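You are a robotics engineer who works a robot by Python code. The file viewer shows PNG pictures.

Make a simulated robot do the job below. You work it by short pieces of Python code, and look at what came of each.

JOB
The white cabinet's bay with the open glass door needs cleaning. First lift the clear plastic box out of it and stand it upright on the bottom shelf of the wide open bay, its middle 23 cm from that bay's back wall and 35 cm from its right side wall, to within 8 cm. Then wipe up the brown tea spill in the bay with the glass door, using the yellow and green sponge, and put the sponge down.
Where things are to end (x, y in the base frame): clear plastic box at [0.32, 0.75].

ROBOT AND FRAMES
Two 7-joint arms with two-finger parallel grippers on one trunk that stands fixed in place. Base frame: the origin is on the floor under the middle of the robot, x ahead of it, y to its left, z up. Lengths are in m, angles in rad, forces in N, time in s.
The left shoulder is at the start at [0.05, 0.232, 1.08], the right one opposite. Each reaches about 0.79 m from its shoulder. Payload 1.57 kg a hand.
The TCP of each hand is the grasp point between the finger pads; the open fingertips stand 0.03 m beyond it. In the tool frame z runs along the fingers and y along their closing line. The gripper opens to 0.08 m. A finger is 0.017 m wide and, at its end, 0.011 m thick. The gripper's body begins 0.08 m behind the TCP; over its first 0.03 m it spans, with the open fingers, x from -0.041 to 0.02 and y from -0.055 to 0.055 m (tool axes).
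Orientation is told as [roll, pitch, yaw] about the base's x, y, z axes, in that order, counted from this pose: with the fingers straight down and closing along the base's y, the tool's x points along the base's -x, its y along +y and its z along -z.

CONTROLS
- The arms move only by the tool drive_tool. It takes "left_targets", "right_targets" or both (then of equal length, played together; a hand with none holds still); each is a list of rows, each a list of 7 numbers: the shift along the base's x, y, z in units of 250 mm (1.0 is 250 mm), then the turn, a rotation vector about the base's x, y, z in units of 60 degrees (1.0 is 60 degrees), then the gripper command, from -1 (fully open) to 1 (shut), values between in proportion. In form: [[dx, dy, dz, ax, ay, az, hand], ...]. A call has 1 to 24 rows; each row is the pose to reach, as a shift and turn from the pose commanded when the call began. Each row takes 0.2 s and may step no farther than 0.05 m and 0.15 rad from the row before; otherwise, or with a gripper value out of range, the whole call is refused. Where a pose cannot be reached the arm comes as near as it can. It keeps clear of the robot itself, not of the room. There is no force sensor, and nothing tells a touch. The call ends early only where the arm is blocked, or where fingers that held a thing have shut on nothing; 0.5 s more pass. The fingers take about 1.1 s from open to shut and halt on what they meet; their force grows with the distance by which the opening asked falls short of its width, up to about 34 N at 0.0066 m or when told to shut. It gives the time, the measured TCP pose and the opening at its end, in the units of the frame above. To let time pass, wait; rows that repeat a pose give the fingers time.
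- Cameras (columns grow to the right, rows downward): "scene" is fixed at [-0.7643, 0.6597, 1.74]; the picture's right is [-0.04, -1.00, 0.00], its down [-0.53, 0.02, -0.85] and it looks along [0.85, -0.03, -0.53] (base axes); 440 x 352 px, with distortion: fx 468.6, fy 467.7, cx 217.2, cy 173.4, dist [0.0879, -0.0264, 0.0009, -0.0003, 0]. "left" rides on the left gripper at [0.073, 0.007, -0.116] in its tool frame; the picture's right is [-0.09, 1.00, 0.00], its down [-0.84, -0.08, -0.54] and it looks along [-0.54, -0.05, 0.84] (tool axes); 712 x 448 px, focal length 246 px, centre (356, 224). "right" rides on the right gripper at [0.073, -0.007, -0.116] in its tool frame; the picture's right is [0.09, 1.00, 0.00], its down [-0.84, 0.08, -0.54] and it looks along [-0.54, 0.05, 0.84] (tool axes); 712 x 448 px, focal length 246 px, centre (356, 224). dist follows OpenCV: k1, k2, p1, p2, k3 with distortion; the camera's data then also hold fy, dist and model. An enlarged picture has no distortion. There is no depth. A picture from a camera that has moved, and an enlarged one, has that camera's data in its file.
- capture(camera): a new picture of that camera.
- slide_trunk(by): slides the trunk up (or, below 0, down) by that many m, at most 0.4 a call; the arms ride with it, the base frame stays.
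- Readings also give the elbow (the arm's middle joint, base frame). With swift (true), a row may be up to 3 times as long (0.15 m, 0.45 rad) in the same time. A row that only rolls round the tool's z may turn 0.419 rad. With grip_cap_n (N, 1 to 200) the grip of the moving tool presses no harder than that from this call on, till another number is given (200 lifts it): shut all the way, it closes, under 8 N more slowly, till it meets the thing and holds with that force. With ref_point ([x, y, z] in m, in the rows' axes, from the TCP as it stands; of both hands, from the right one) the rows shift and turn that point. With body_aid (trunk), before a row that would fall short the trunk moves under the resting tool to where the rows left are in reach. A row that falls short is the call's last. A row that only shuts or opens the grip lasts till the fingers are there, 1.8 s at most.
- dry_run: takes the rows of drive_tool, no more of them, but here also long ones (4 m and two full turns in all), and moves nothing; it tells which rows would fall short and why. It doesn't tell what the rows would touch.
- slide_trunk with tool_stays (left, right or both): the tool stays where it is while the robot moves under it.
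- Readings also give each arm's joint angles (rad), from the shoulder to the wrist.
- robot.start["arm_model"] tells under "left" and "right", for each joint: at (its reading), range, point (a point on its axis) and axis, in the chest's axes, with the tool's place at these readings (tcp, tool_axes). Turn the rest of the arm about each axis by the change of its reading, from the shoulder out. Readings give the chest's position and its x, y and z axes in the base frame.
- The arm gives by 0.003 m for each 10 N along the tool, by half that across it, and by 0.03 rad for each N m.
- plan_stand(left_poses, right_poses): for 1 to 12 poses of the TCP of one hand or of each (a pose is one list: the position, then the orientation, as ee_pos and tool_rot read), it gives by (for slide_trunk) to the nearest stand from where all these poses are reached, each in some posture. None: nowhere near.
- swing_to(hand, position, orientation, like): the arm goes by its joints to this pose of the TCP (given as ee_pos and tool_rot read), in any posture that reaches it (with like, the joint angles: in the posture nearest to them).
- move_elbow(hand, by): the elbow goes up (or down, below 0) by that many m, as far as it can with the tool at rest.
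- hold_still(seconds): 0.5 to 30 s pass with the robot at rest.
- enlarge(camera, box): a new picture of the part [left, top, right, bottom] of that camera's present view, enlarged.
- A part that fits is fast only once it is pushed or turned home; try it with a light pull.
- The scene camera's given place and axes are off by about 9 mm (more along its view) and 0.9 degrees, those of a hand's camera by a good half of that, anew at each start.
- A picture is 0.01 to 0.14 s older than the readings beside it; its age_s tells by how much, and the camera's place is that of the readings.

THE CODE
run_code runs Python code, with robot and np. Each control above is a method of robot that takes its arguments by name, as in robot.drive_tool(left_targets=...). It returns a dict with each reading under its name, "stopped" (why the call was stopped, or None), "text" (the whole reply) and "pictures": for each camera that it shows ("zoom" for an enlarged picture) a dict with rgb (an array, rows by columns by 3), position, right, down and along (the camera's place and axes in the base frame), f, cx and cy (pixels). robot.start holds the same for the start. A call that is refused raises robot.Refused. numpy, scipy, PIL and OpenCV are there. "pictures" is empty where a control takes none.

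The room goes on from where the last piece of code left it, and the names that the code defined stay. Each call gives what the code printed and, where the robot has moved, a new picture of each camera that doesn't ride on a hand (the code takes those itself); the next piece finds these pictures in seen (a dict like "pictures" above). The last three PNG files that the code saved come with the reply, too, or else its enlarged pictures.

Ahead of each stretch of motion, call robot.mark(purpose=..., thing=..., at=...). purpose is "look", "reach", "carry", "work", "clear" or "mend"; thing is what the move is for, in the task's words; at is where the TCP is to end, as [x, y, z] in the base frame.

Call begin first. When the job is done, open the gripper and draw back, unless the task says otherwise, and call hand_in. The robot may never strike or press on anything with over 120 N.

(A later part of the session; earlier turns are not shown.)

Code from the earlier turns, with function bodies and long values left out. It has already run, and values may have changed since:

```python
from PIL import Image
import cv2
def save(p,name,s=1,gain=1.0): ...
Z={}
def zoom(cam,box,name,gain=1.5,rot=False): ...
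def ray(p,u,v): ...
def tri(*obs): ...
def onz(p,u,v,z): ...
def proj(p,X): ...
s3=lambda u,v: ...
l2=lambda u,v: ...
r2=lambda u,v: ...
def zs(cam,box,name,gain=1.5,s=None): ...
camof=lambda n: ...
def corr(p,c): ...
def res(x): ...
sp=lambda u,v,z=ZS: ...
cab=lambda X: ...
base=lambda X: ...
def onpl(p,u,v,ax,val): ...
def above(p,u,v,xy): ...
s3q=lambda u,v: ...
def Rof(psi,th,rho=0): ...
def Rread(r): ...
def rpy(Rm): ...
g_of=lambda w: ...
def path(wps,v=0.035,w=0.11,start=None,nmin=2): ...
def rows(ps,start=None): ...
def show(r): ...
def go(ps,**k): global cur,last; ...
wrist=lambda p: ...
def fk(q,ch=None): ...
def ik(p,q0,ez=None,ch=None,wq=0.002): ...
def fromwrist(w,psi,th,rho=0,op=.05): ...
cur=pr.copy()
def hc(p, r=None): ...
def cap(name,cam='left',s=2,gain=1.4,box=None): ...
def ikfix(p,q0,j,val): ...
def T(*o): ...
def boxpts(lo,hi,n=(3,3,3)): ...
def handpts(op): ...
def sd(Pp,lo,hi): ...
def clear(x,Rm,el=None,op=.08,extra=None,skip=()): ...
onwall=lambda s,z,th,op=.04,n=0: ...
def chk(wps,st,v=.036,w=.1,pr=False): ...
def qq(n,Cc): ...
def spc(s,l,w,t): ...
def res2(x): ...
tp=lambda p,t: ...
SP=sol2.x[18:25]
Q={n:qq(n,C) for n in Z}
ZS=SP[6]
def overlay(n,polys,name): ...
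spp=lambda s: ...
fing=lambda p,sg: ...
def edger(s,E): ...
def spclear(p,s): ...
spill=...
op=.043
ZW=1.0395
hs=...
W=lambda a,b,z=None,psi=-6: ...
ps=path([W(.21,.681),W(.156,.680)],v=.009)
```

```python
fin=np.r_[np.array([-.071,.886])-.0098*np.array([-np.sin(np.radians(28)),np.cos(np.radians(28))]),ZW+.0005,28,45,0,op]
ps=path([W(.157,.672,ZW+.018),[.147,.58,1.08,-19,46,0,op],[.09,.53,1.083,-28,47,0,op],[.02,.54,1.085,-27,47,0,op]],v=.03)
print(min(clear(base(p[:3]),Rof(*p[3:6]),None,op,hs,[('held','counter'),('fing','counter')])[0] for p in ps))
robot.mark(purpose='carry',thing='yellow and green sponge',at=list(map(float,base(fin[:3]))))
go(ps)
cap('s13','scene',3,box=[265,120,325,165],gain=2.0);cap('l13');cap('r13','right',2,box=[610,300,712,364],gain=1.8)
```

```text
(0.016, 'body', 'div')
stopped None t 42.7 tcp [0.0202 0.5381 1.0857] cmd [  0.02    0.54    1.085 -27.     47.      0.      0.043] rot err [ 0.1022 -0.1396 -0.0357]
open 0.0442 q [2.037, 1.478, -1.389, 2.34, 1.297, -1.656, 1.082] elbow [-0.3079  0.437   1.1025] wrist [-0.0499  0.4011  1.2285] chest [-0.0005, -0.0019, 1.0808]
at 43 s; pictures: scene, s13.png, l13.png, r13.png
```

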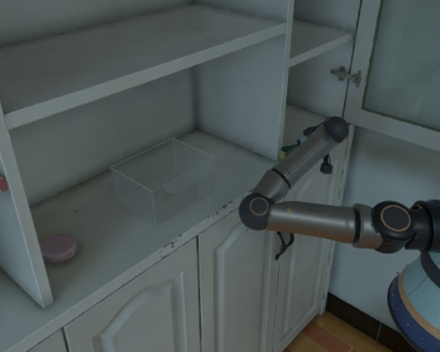

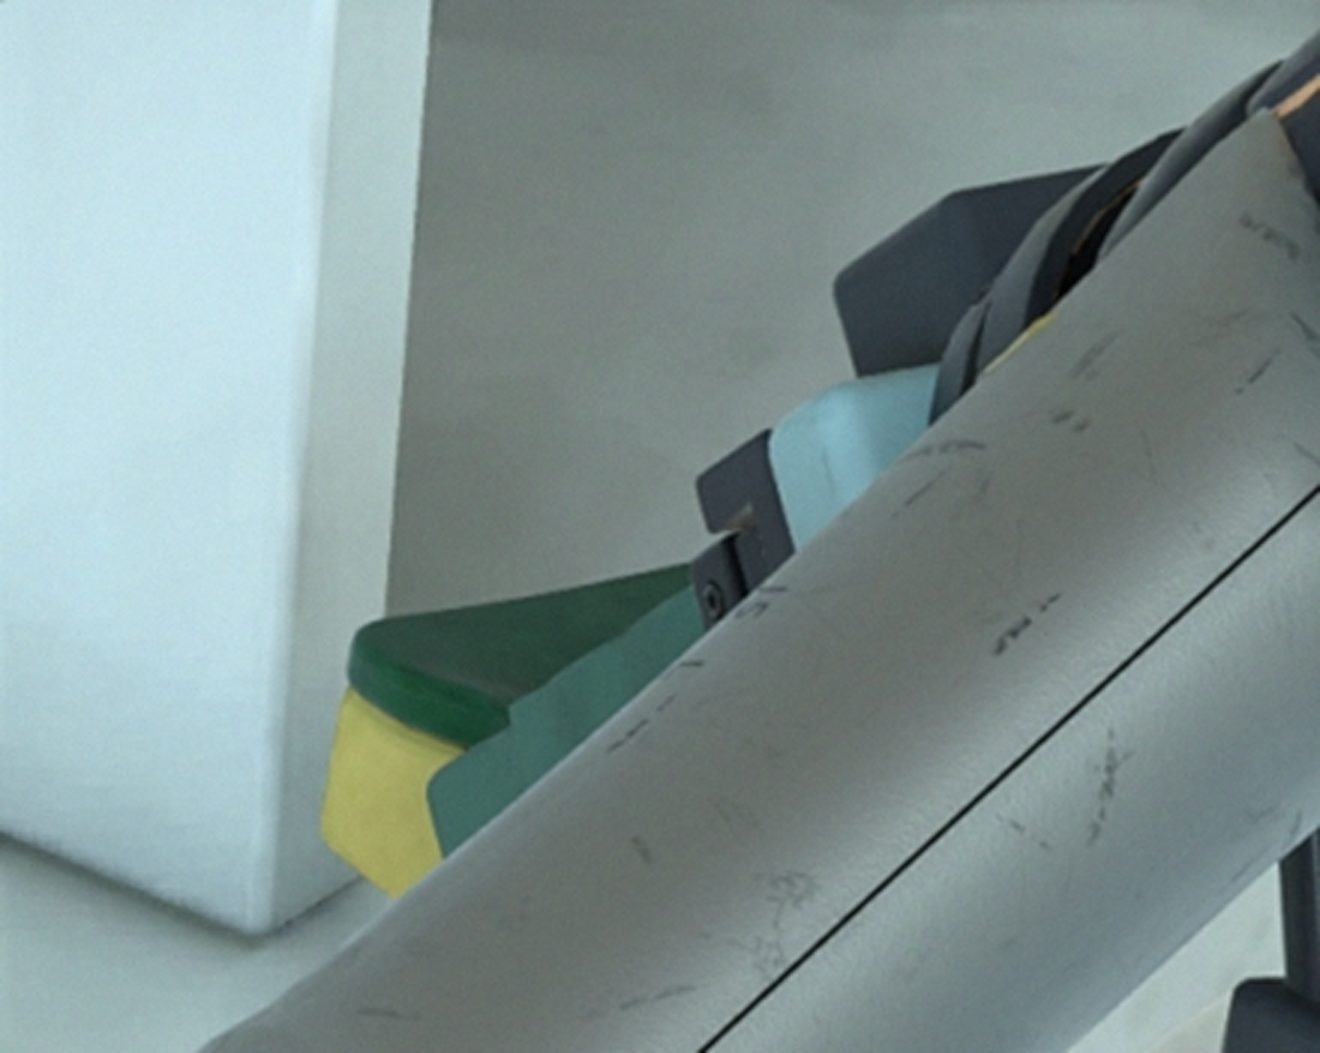

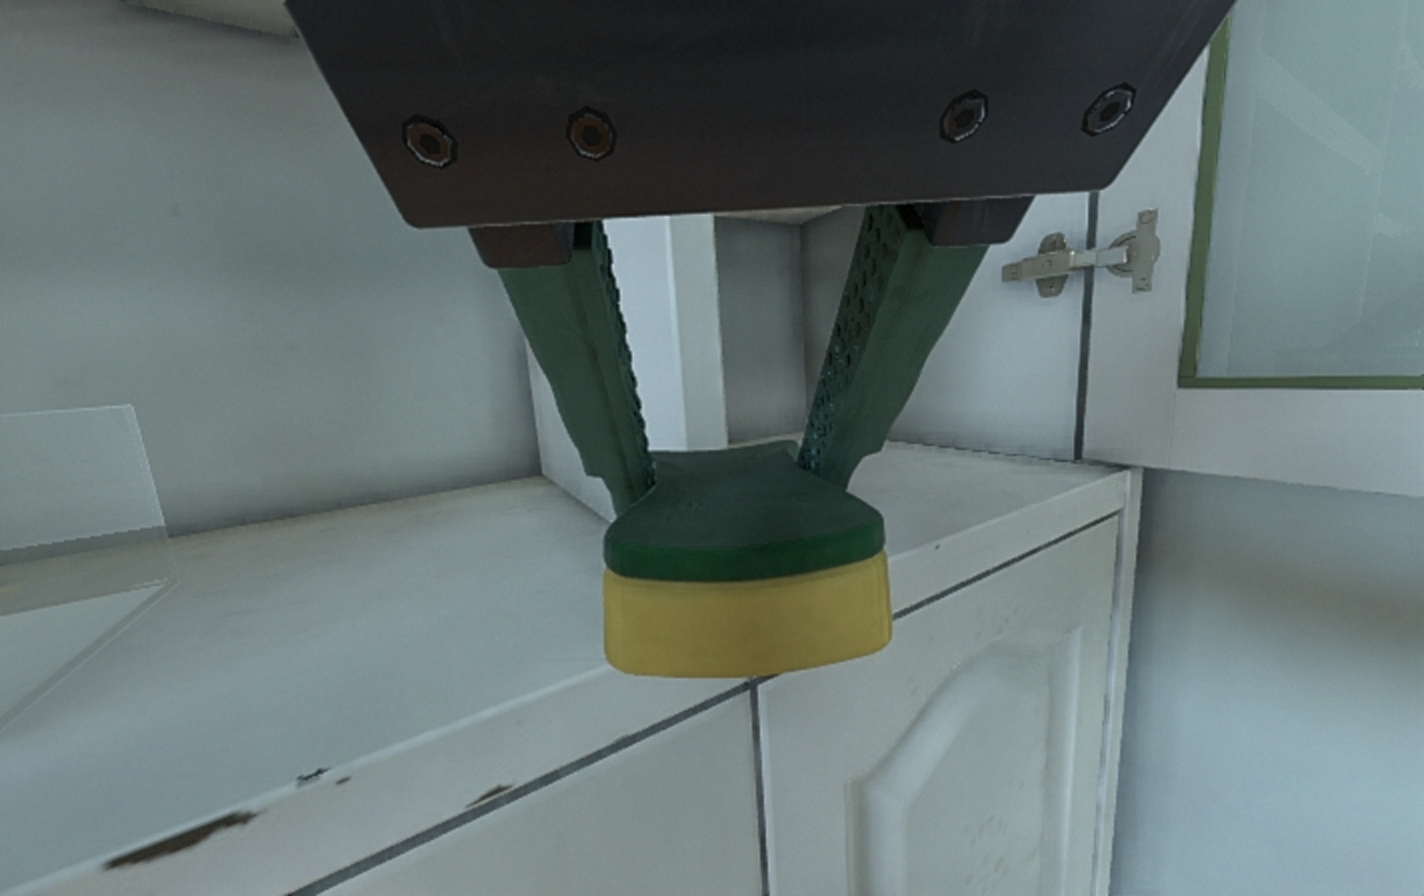

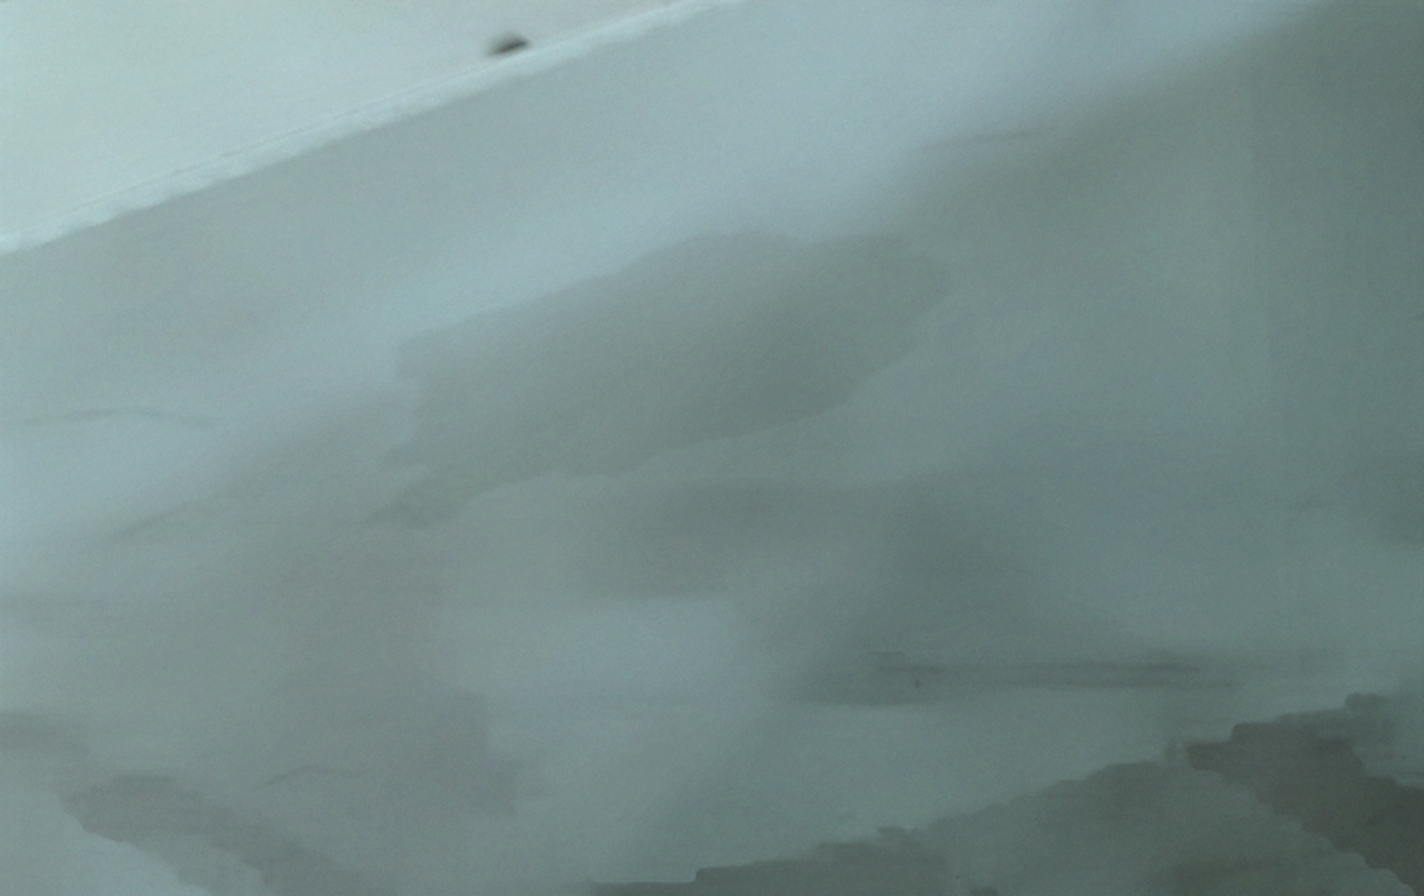

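```python
def rect(n,a0=.11,a1=.27,b0=.62,b1=.75,s=4000):
    aa,bb=np.meshgrid(np.arange(a0,a1,1/s),np.arange(b1,b0,-1/s))
    uv=proj(Q[n],base(np.c_[aa.ravel(),bb.ravel(),np.full(aa.size,ZS)])).astype(np.float32).reshape(*aa.shape,2)
    return cv2.remap(cv2.GaussianBlur(Z[n]['rgb'].astype(np.float32),(0,0),2.5),uv[...,0],uv[...,1],cv2.INTER_LINEAR)
def enh(im):
    return np.clip(128+900*(im/(cv2.GaussianBlur(im,(0,0),25)+1e-3)-1),0,255).astype(np.uint8)
ims=[enh(rect(n)) for n in('r8','r11','l11z','r13')]
Image.fromarray(np.vstack([np.hstack(ims[:2]),np.hstack(ims[2:])])).save('o.png')
def step(n,pin,pout,r=4):
    m=lambda p:Z[n]['rgb'][int(p[1])-r:int(p[1])+r+1,int(p[0])-r:int(p[0])+r+1].reshape(-1,3).mean(0)
    return m(pin)/m(pout)
for pi,po in(((700,245),(693,226)),((865,245),(865,225)),((760,418),(766,440)),((600,464),(602,484)),((420,345),(412,325))):
    X=[onz(Q['r13'],*p,ZS) for p in(pi,po)]
    print('after 2',step('r13',pi,po),'after 1',step('r11',*proj(Q['r11'],X)),step('l11z',*proj(Q['l11z'],X)))
```

```text
after 2 [0.9305 0.9279 0.9163] after 1 [0.8925 0.8946 0.8816] [0.9049 0.9042 0.8911]
after 2 [0.9237 0.9207 0.9038] after 1 [0.8955 0.8974 0.875 ] [0.8888 0.8809 0.8646]
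after 2 [0.9764 0.9545 0.9603] after 1 [1.0119 0.9884 1.0023] [0.8299 0.7966 0.7802]
after 2 [0.9684 0.9609 0.9549] after 1 [1.0214 1.0548 1.0366] [0.9859 0.997  1.0019]
after 2 [0.9326 0.9354 0.9293] after 1 [0.8176 0.8274 0.8255] [0.9221 0.9195 0.9262]
at 43 s; pictures: o.png
```

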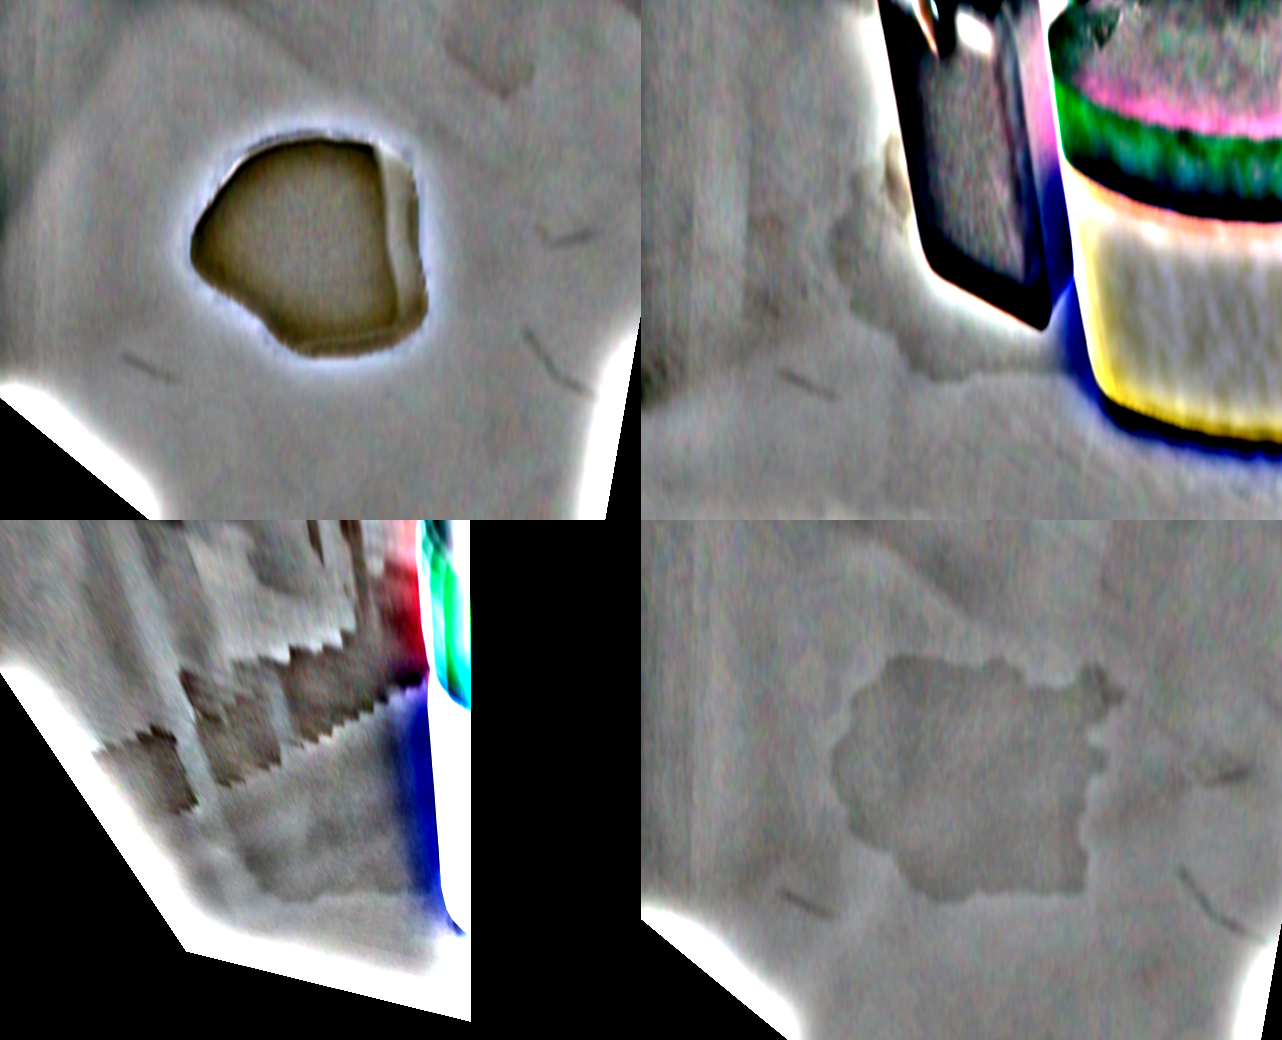

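```python
for n in('r11','r13','l11z'):
  for a0,a1 in((.180,.190),(.195,.205)):
    im=np.log(rect(n,a0,a1,.644,.668)).mean(1);b=np.arange(.668,.644,-1/4000)[:len(im)]
    best=None
    for be in np.arange(.651,.661,.00025):
        x=(b-be);m=np.abs(x)<.007;Am=np.c_[np.ones_like(x),x,x*x,.5*np.tanh(x/.0012)][m]
        co,rs,*_=np.linalg.lstsq(Am,im[m],rcond=None)
        if best is None or co[3].sum()<best[1].sum():best=(be,co[3])
    print(n,a0,round(best[0],4),best[1])
cap('r13w','right',2,box=[560,300,712,400],gain=1.8)
```

```text
r11 0.18 0.6545 [-0.0558 -0.0573 -0.0652]
r11 0.195 0.6567 [-0.0637 -0.0595 -0.0709]
r13 0.18 0.6547 [-0.0399 -0.0385 -0.0428]
r13 0.195 0.6567 [-0.0466 -0.051  -0.0563]
l11z 0.18 0.6547 [-0.0492 -0.0538 -0.0676]
l11z 0.195 0.6572 [-0.0512 -0.0558 -0.0637]
at 43 s; pictures: r13w.png
```

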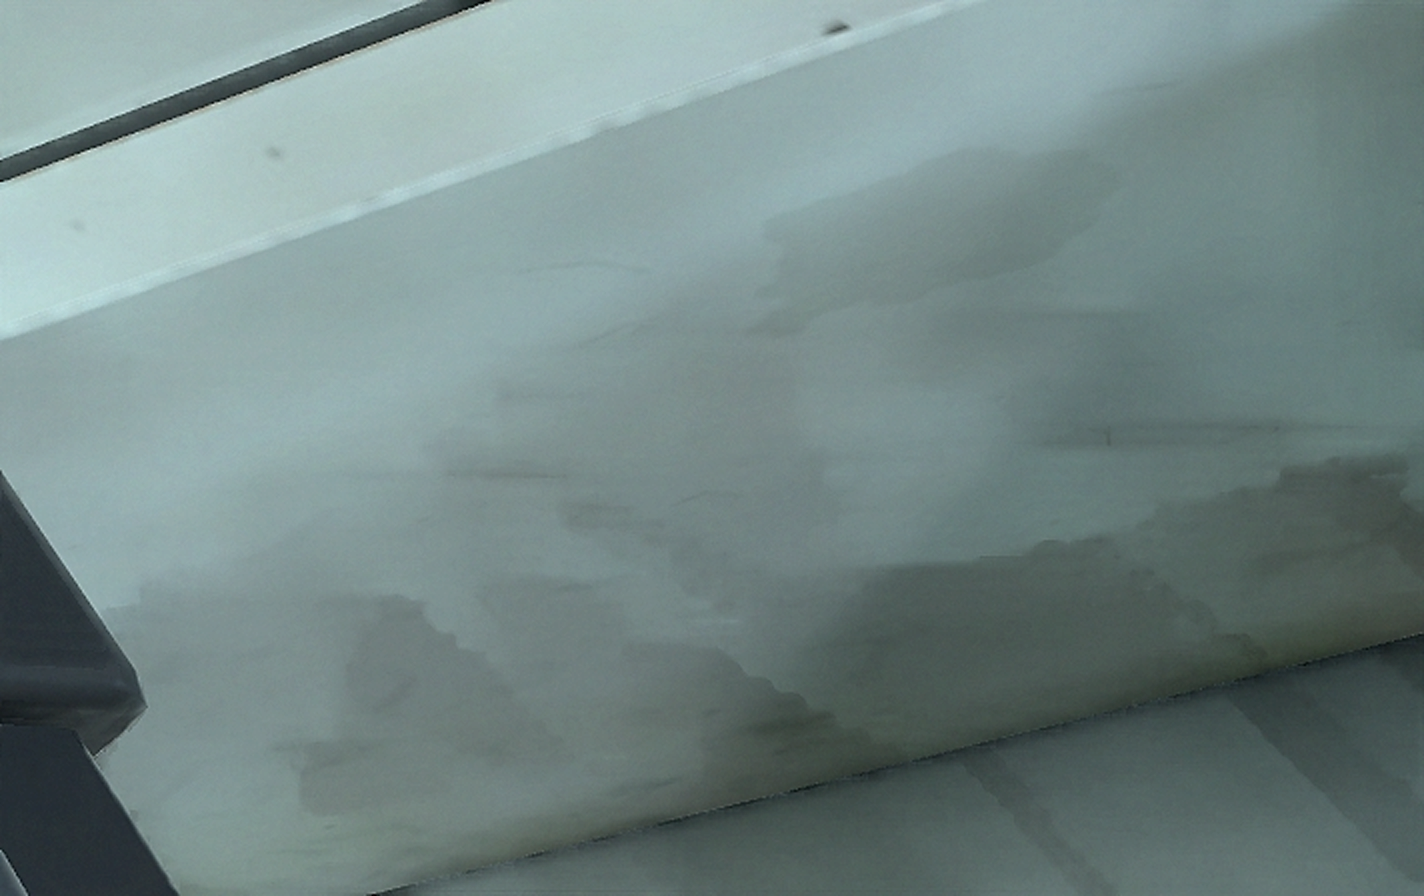

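```python
def edge(n):
  for a0,a1 in((.180,.190),(.195,.205)):
    im=np.log(rect(n,a0,a1,.644,.668)).mean(1);b=np.arange(.668,.644,-1/4000)[:len(im)]
    best=None
    for be in np.arange(.653,.659,.00025):
        x=(b-be);m=np.abs(x)<.007;Am=np.c_[np.ones_like(x),x,x*x,.5*np.tanh(x/.0012)][m]
        co,rs,*_=np.linalg.lstsq(Am,im[m],rcond=None)
        if best is None or co[3].sum()<best[1].sum():best=(be,co[3])
    print(n,a0,round(best[0],4),best[1])
last=robot.hold_still(seconds=6);show(last)
cap('r14','right',2,box=[610,300,712,364],gain=1.8);edge('r14')
```

```text
stopped None t 48.7 tcp [0.0206 0.5381 1.0854] cmd [  0.02    0.54    1.085 -27.     47.      0.      0.043] rot err [ 0.0865 -0.0441 -0.0664]
open 0.0442 q [2.035, 1.475, -1.389, 2.34, 1.297, -1.658, 1.084] elbow [-0.3043  0.4362  1.1043] wrist [-0.0493  0.4011  1.2284] chest [-0.0004, -0.002, 1.0808]
r14 0.18 0.6547 [-0.0271 -0.0236 -0.0307]
r14 0.195 0.6567 [-0.0264 -0.026  -0.0323]
at 49 s; pictures: scene, r14.png
```

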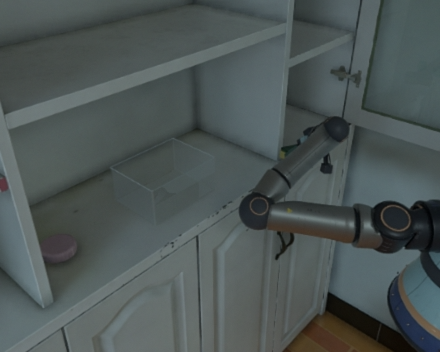

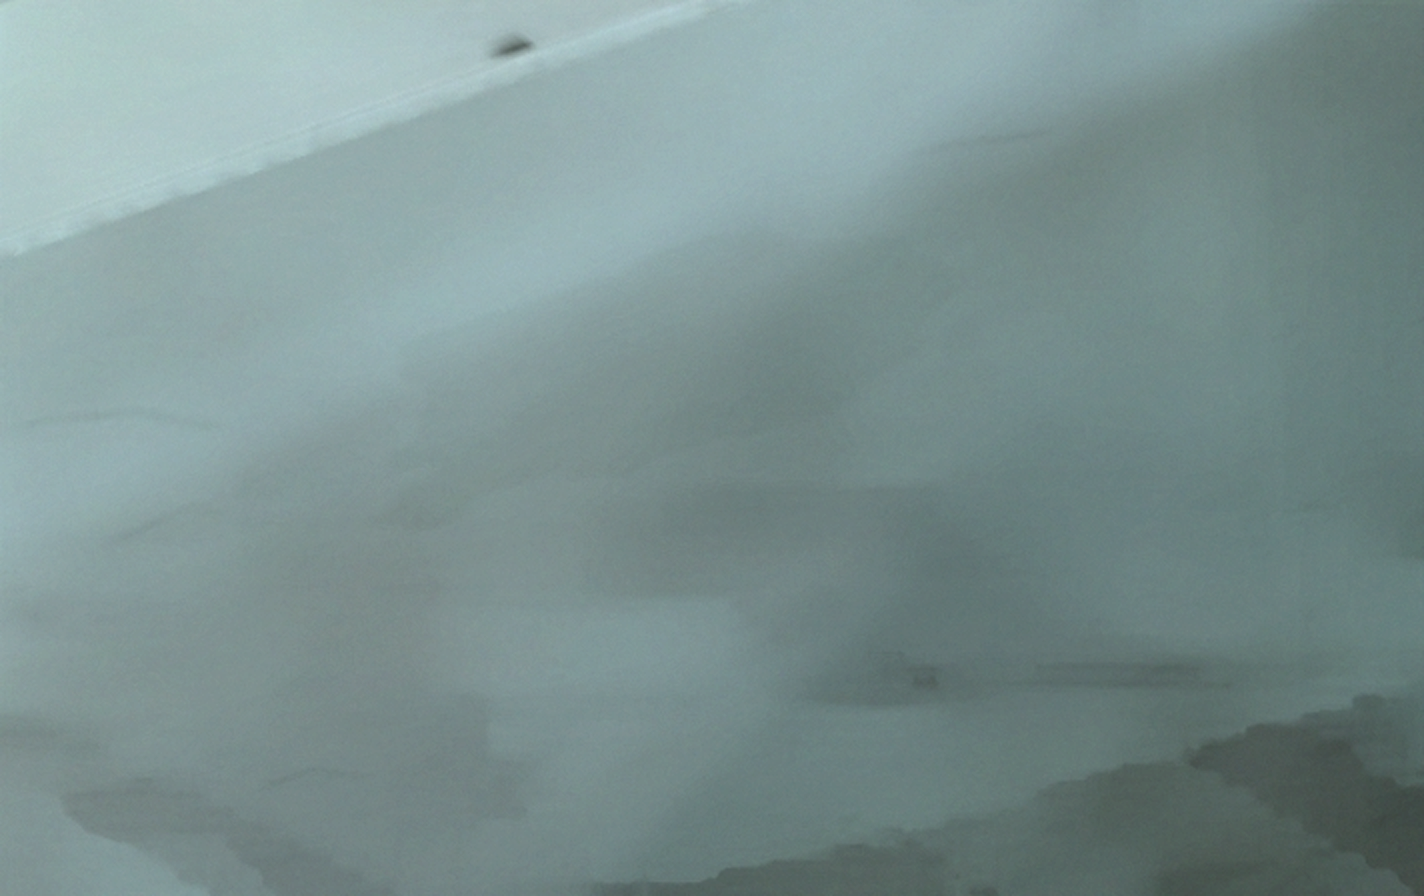

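```python
fin[2]=ZW+.001
ps=path([[-.035,.59,1.086,-20,46,0,op],[-.068,.72,1.083,2,45,0,op],[-.069,.85,1.066,23,45,0,op],fin+[0,-.001,.008,-.3,0,0,0],fin],v=.032,w=.09)
q=np.array(last['left_joint angles']);m=[]
for p in ps:
    q,e=ik(p,q);c=clear(base(p[:3]),Rof(*p[3:6]),fk(q)[2][3],op,hs,[('held','counter'),('fing','counter')]);m.append(c[0]);print(p[:5],round(e,4),c[:2])
t=robot.dry_run(left_targets=rows(ps))['text'];print(t)
if t.startswith('every') and min(m)[0]>=.011:
    go(ps);cap('s15','scene',3,box=[140,80,300,208]);cap('l15')
```

```text
[  0.0092   0.547    1.0853 -26.1122  46.816 ] 0.0 [(0.041, 'held', 'div'), (0.074, 'fing', 'div')]
[ -0.0116   0.5624   1.0857 -24.0239  46.4609] 0.0 [(0.036, 'held', 'div'), (0.065, 'fing', 'div')]
[ -0.0323   0.5852   1.086  -20.7091  46.0633] 0.0 [(0.038, 'held', 'div'), (0.058, 'fing', 'div')]
[ -0.0453   0.6134   1.0858 -16.297   45.7189] 0.0 [(0.053, 'held', 'div'), (0.06, 'fing', 'div')]
[ -0.0552   0.6425   1.0854 -11.3604  45.416 ] 0.0 [(0.067, 'held', 'div'), (0.068, 'body', 'div')]
[-0.0624  0.6711  1.0846 -6.3701 45.1827] 0.0 [(0.065, 'body', 'div'), (0.079, 'held', 'div')]
[-0.0668  0.7     1.0837 -1.3766 45.0345] 0.0 [(0.066, 'body', 'div'), (0.079, 'body', 'boxF')]
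[-0.0681  0.7299  1.0826  3.6189 45.    ] 0.0 [(0.061, 'body', 'div'), (0.076, 'motor', 'div')]
[-0.0685  0.7608  1.0805  8.5749 45.    ] 0.0 [(0.054, 'body', 'div'), (0.063, 'motor', 'div')]
[-0.0688  0.7916  1.0772 13.4552 45.    ] 0.0 [(0.048, 'body', 'div'), (0.053, 'motor', 'div')]
[-0.0689  0.8222  1.0723 18.3624 45.    ] 0.0 [(0.041, 'wrist', 'div'), (0.042, 'body', 'div')]
[-0.069   0.8521  1.0654 23.3523 45.    ] 0.0 [(0.029, 'wrist', 'div'), (0.031, 'fore', 'div')]
[-0.0666  0.8741  1.0527 27.2158 45.    ] 0.0 [(0.018, 'wrist', 'div'), (0.02, 'fore', 'div')]
[-0.0664  0.8773  1.0405 28.     45.    ] 0.0 [(0.016, 'wrist', 'div'), (0.018, 'fore', 'div')]
every row is in reach
stopped None t 52.0 tcp [-0.068   0.8758  1.0408] cmd [-0.0664  0.8773  1.0405 28.     45.      0.      0.043 ] rot err [ 0.2024  0.4266 -0.0071]
open 0.0444 q [1.794, 0.787, -1.571, 0.506, 0.852, -1.335, 0.991] elbow [-0.1098  0.4917  1.1313] wrist [0.0028 0.7441 1.1883] chest [-0.0006, -0.0022, 1.0802]
at 52 s; pictures: scene, s15.png, l15.png
```

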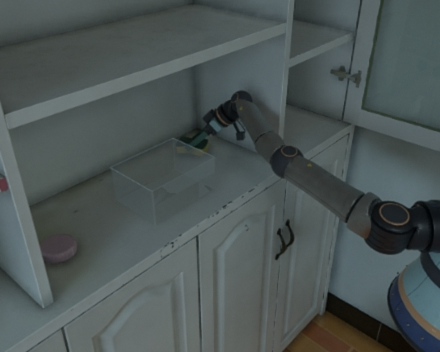

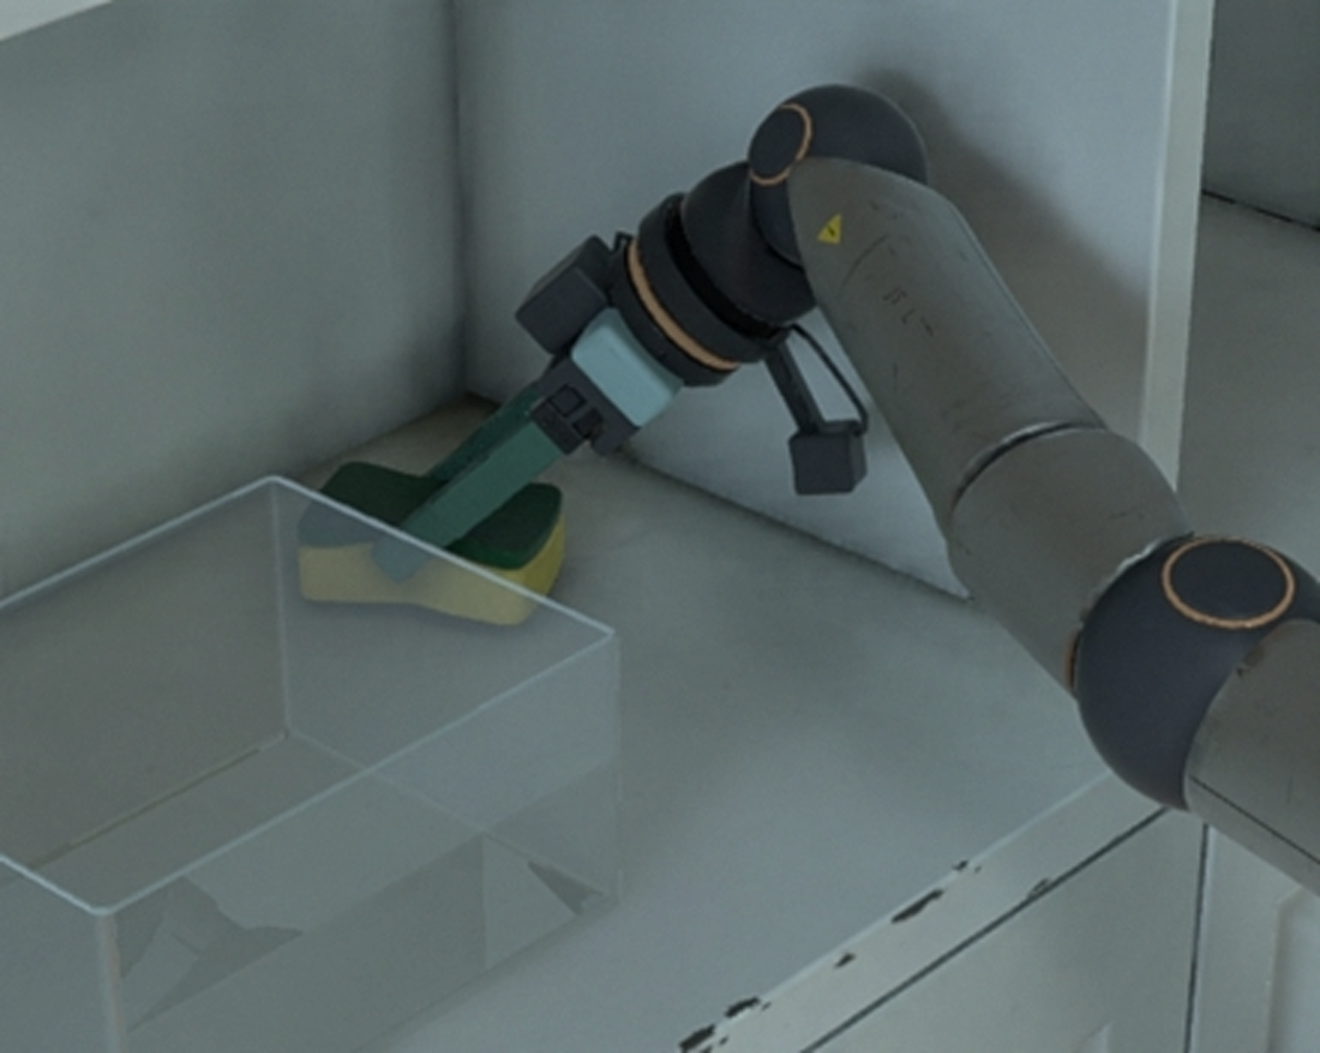

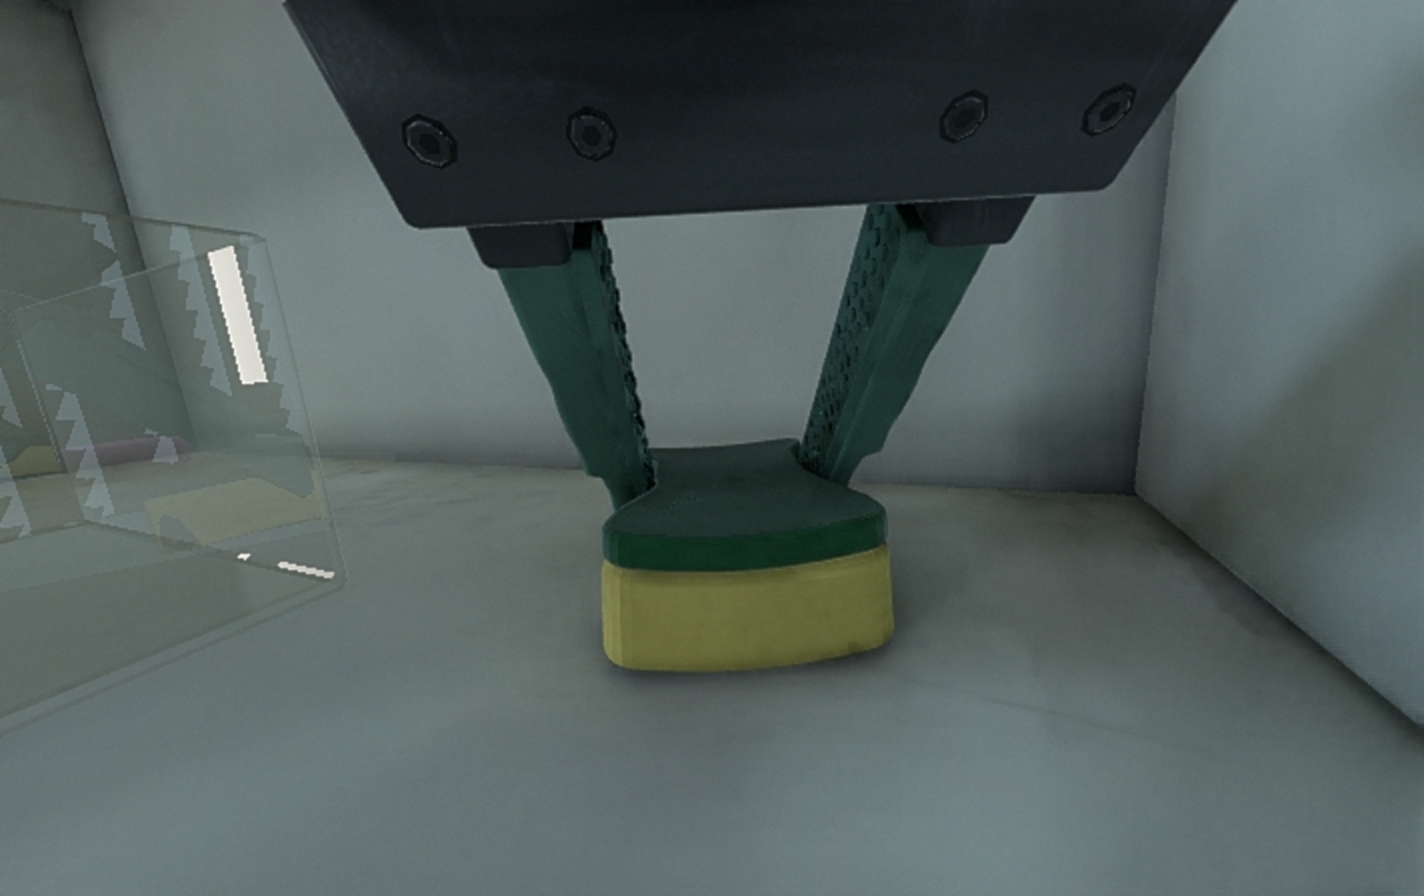

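```python
o=cur.copy();o[6]=.08
S3=np.r_[-.072,.885,np.radians(28),SP[3:]]
ps=path([[-.064,.858,1.075,25,46,0,.08],[-.068,.76,1.125,11,49,0,.08],[-.07,.60,1.15,-10,52,0,.08]],start=o,v=.034)
print(min(clear(base(p[:3]),Rof(*p[3:6]),None,.08,None,[('fing','counter')])[0] for p in ps),np.array([spclear(p,S3) for p in ps]).min())
t=robot.dry_run(left_targets=rows(ps))['text'];print(t)
robot.mark(purpose='clear',thing='yellow and green sponge',at=list(map(float,base(ps[-1][:3]))))
go(np.vstack([o,ps]))
cap('s16','scene',3);cap('l16');cap('r16','right',2,box=[590,295,712,372],gain=1.8);edge('r16')
```

```text
(0.016, 'wrist', 'div') 0.007845605312479596
every row is in reach
stopped None t 55.3 tcp [-0.0697  0.5991  1.1513] cmd [ -0.07   0.6    1.15 -10.    52.     0.     0.08] rot err [0.1113 0.1593 0.1763]
open 0.0798 q [2.135, 1.532, -1.318, 2.15, 1.169, -1.85, 0.965] elbow [-0.3188  0.4214  1.1021] wrist [-0.0975  0.4358  1.2804] chest [-0.0004, -0.002, 1.0807]
r16 0.18 0.654 [-0.0026 -0.0072 -0.0133]
r16 0.195 0.6567 [-0.0158 -0.0135 -0.0168]
at 55 s; pictures: scene, s16.png, l16.png, r16.png
```

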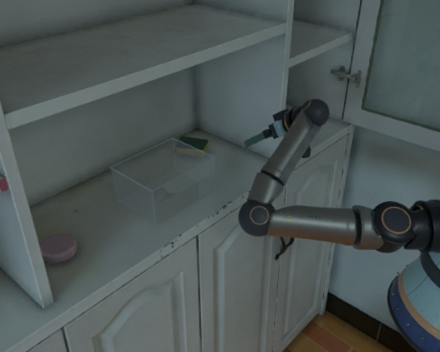

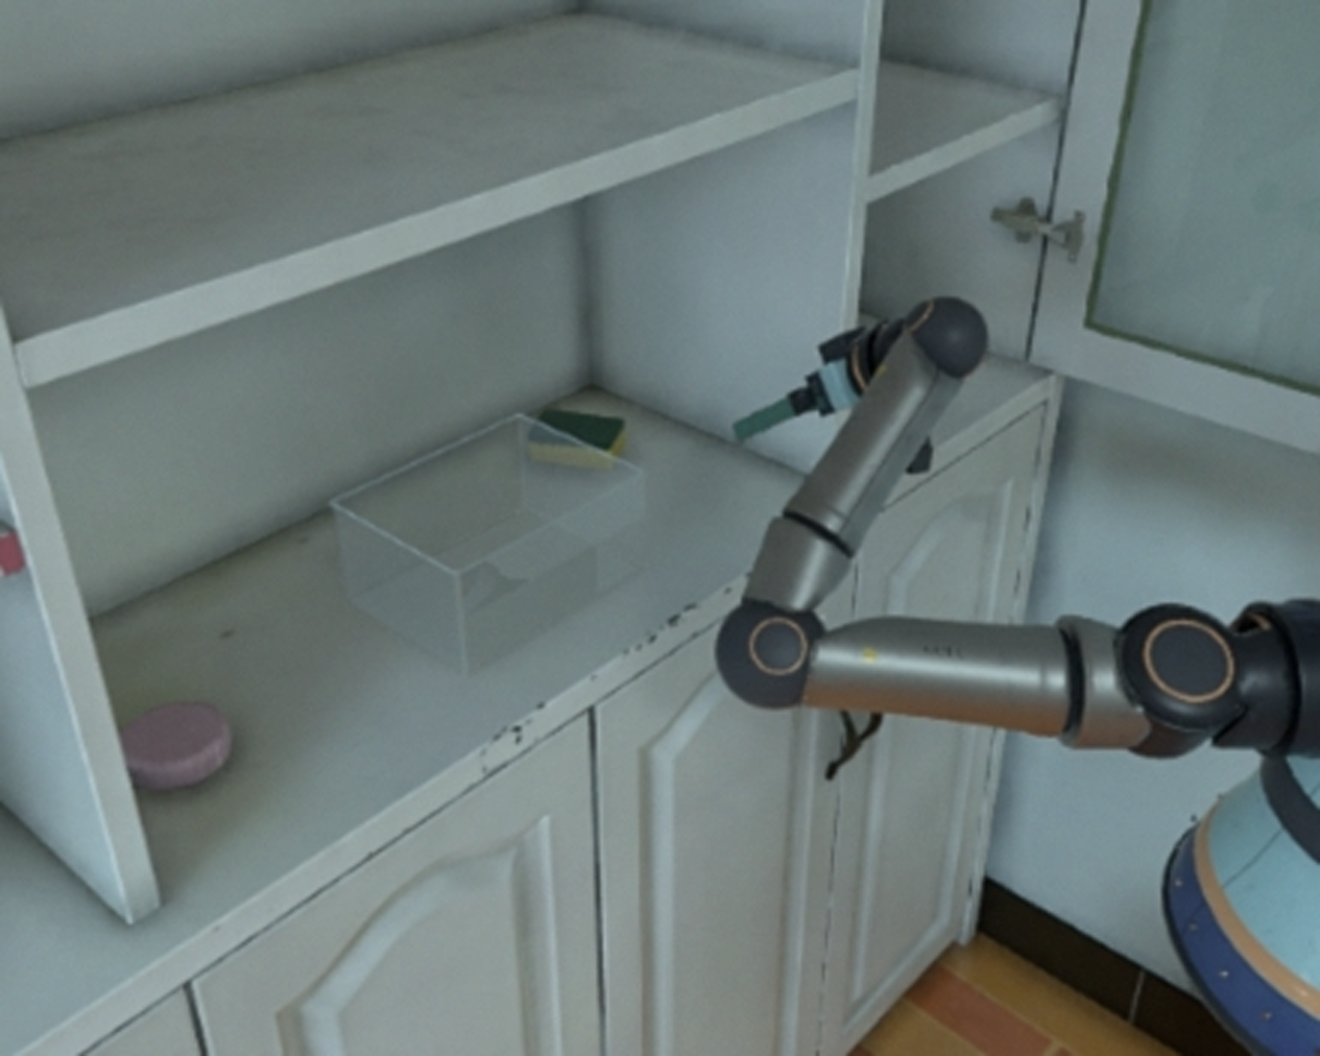

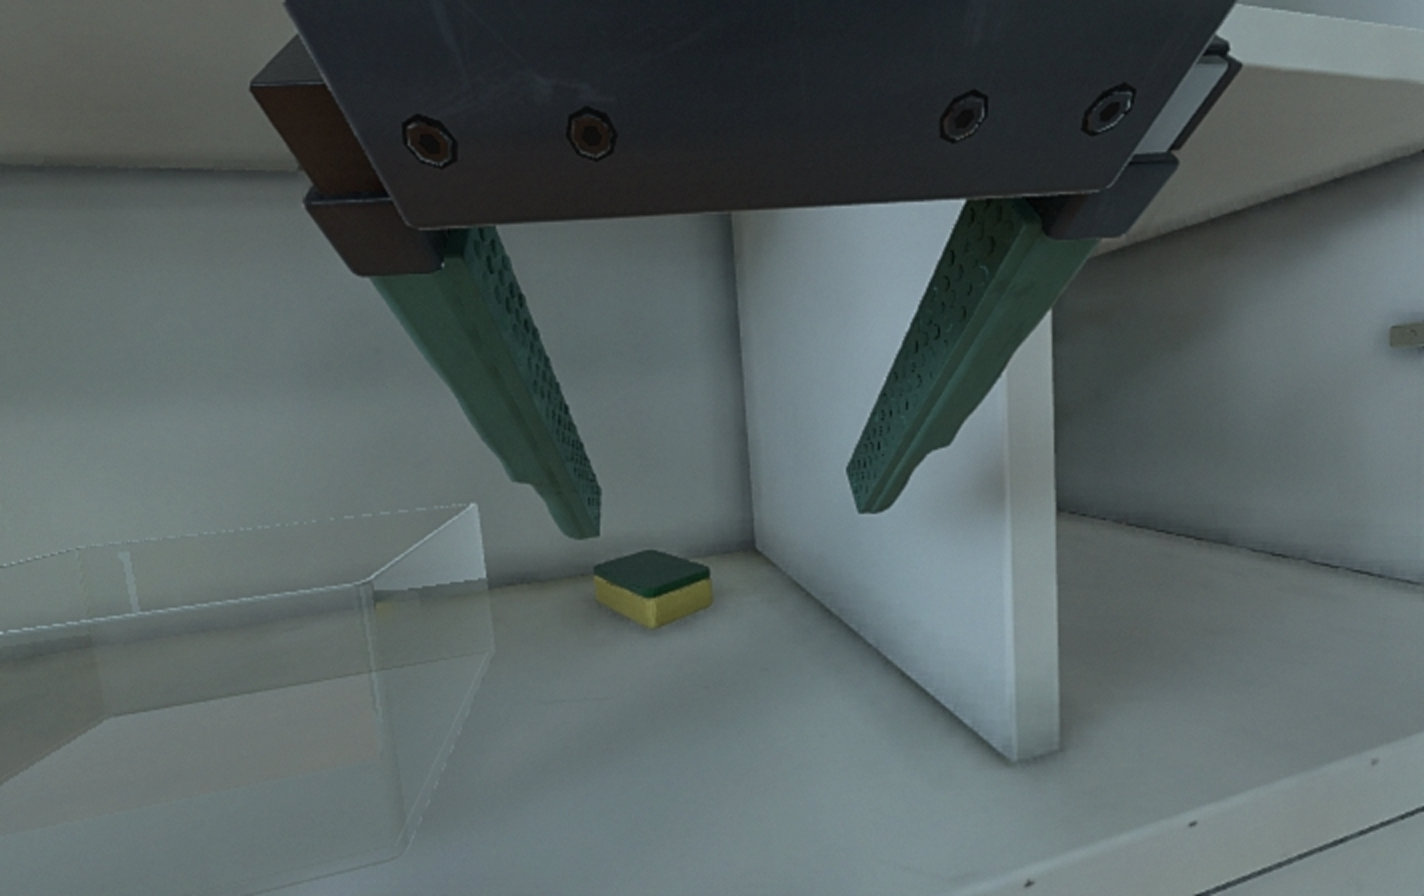

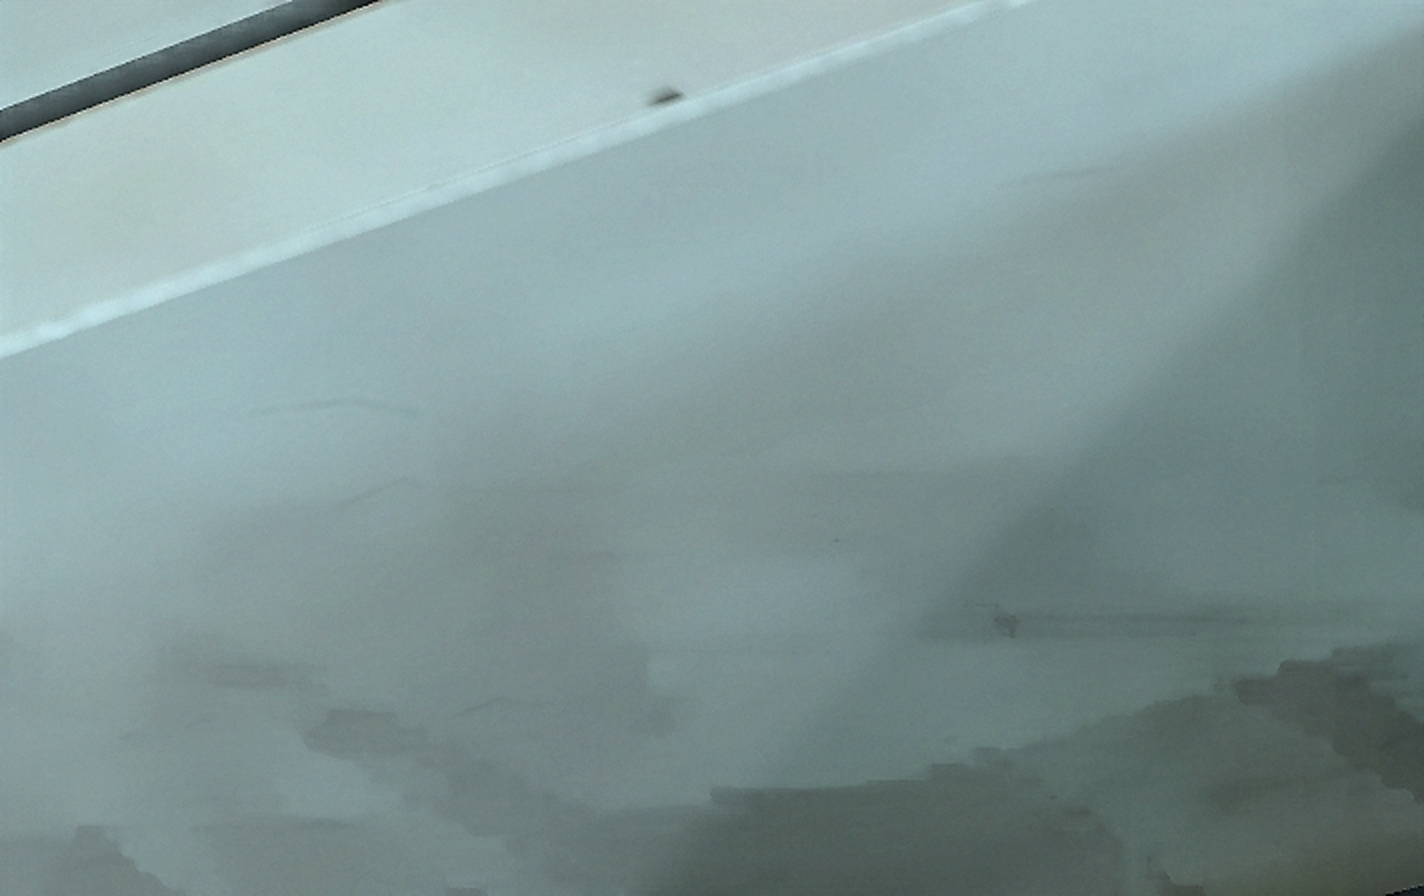

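```python
c1=T(('s16',331,503),('l16',85,547));c2=T(('s16',641,471),('l16',365,582));print(c1,c2)
c=(c1[0]+c2[0])/2;print('base',base(c),'from back',.988-c[1],'from right wall',.055-c[0])
print('sponge',cab(onz(Q['l16'],652,568,ZS+.031)),'was',SP[:2])
```

```text
(array([-0.4157,  0.841 ,  1.1102]), [0.0015, 0.0015]) (array([-0.1961,  0.675 ,  1.1115]), [0.0001, 0.0001])
base [0.3197 0.7523 1.1109] from back 0.23000685630715345 from right wall 0.3609269048574531
sponge [-0.0725  0.8817  1.0339] was [-0.0442  0.8981]
at 55 s; pictures: none, as the robot has not moved
```

Request:
hand_in()

```text
Handed in.
```

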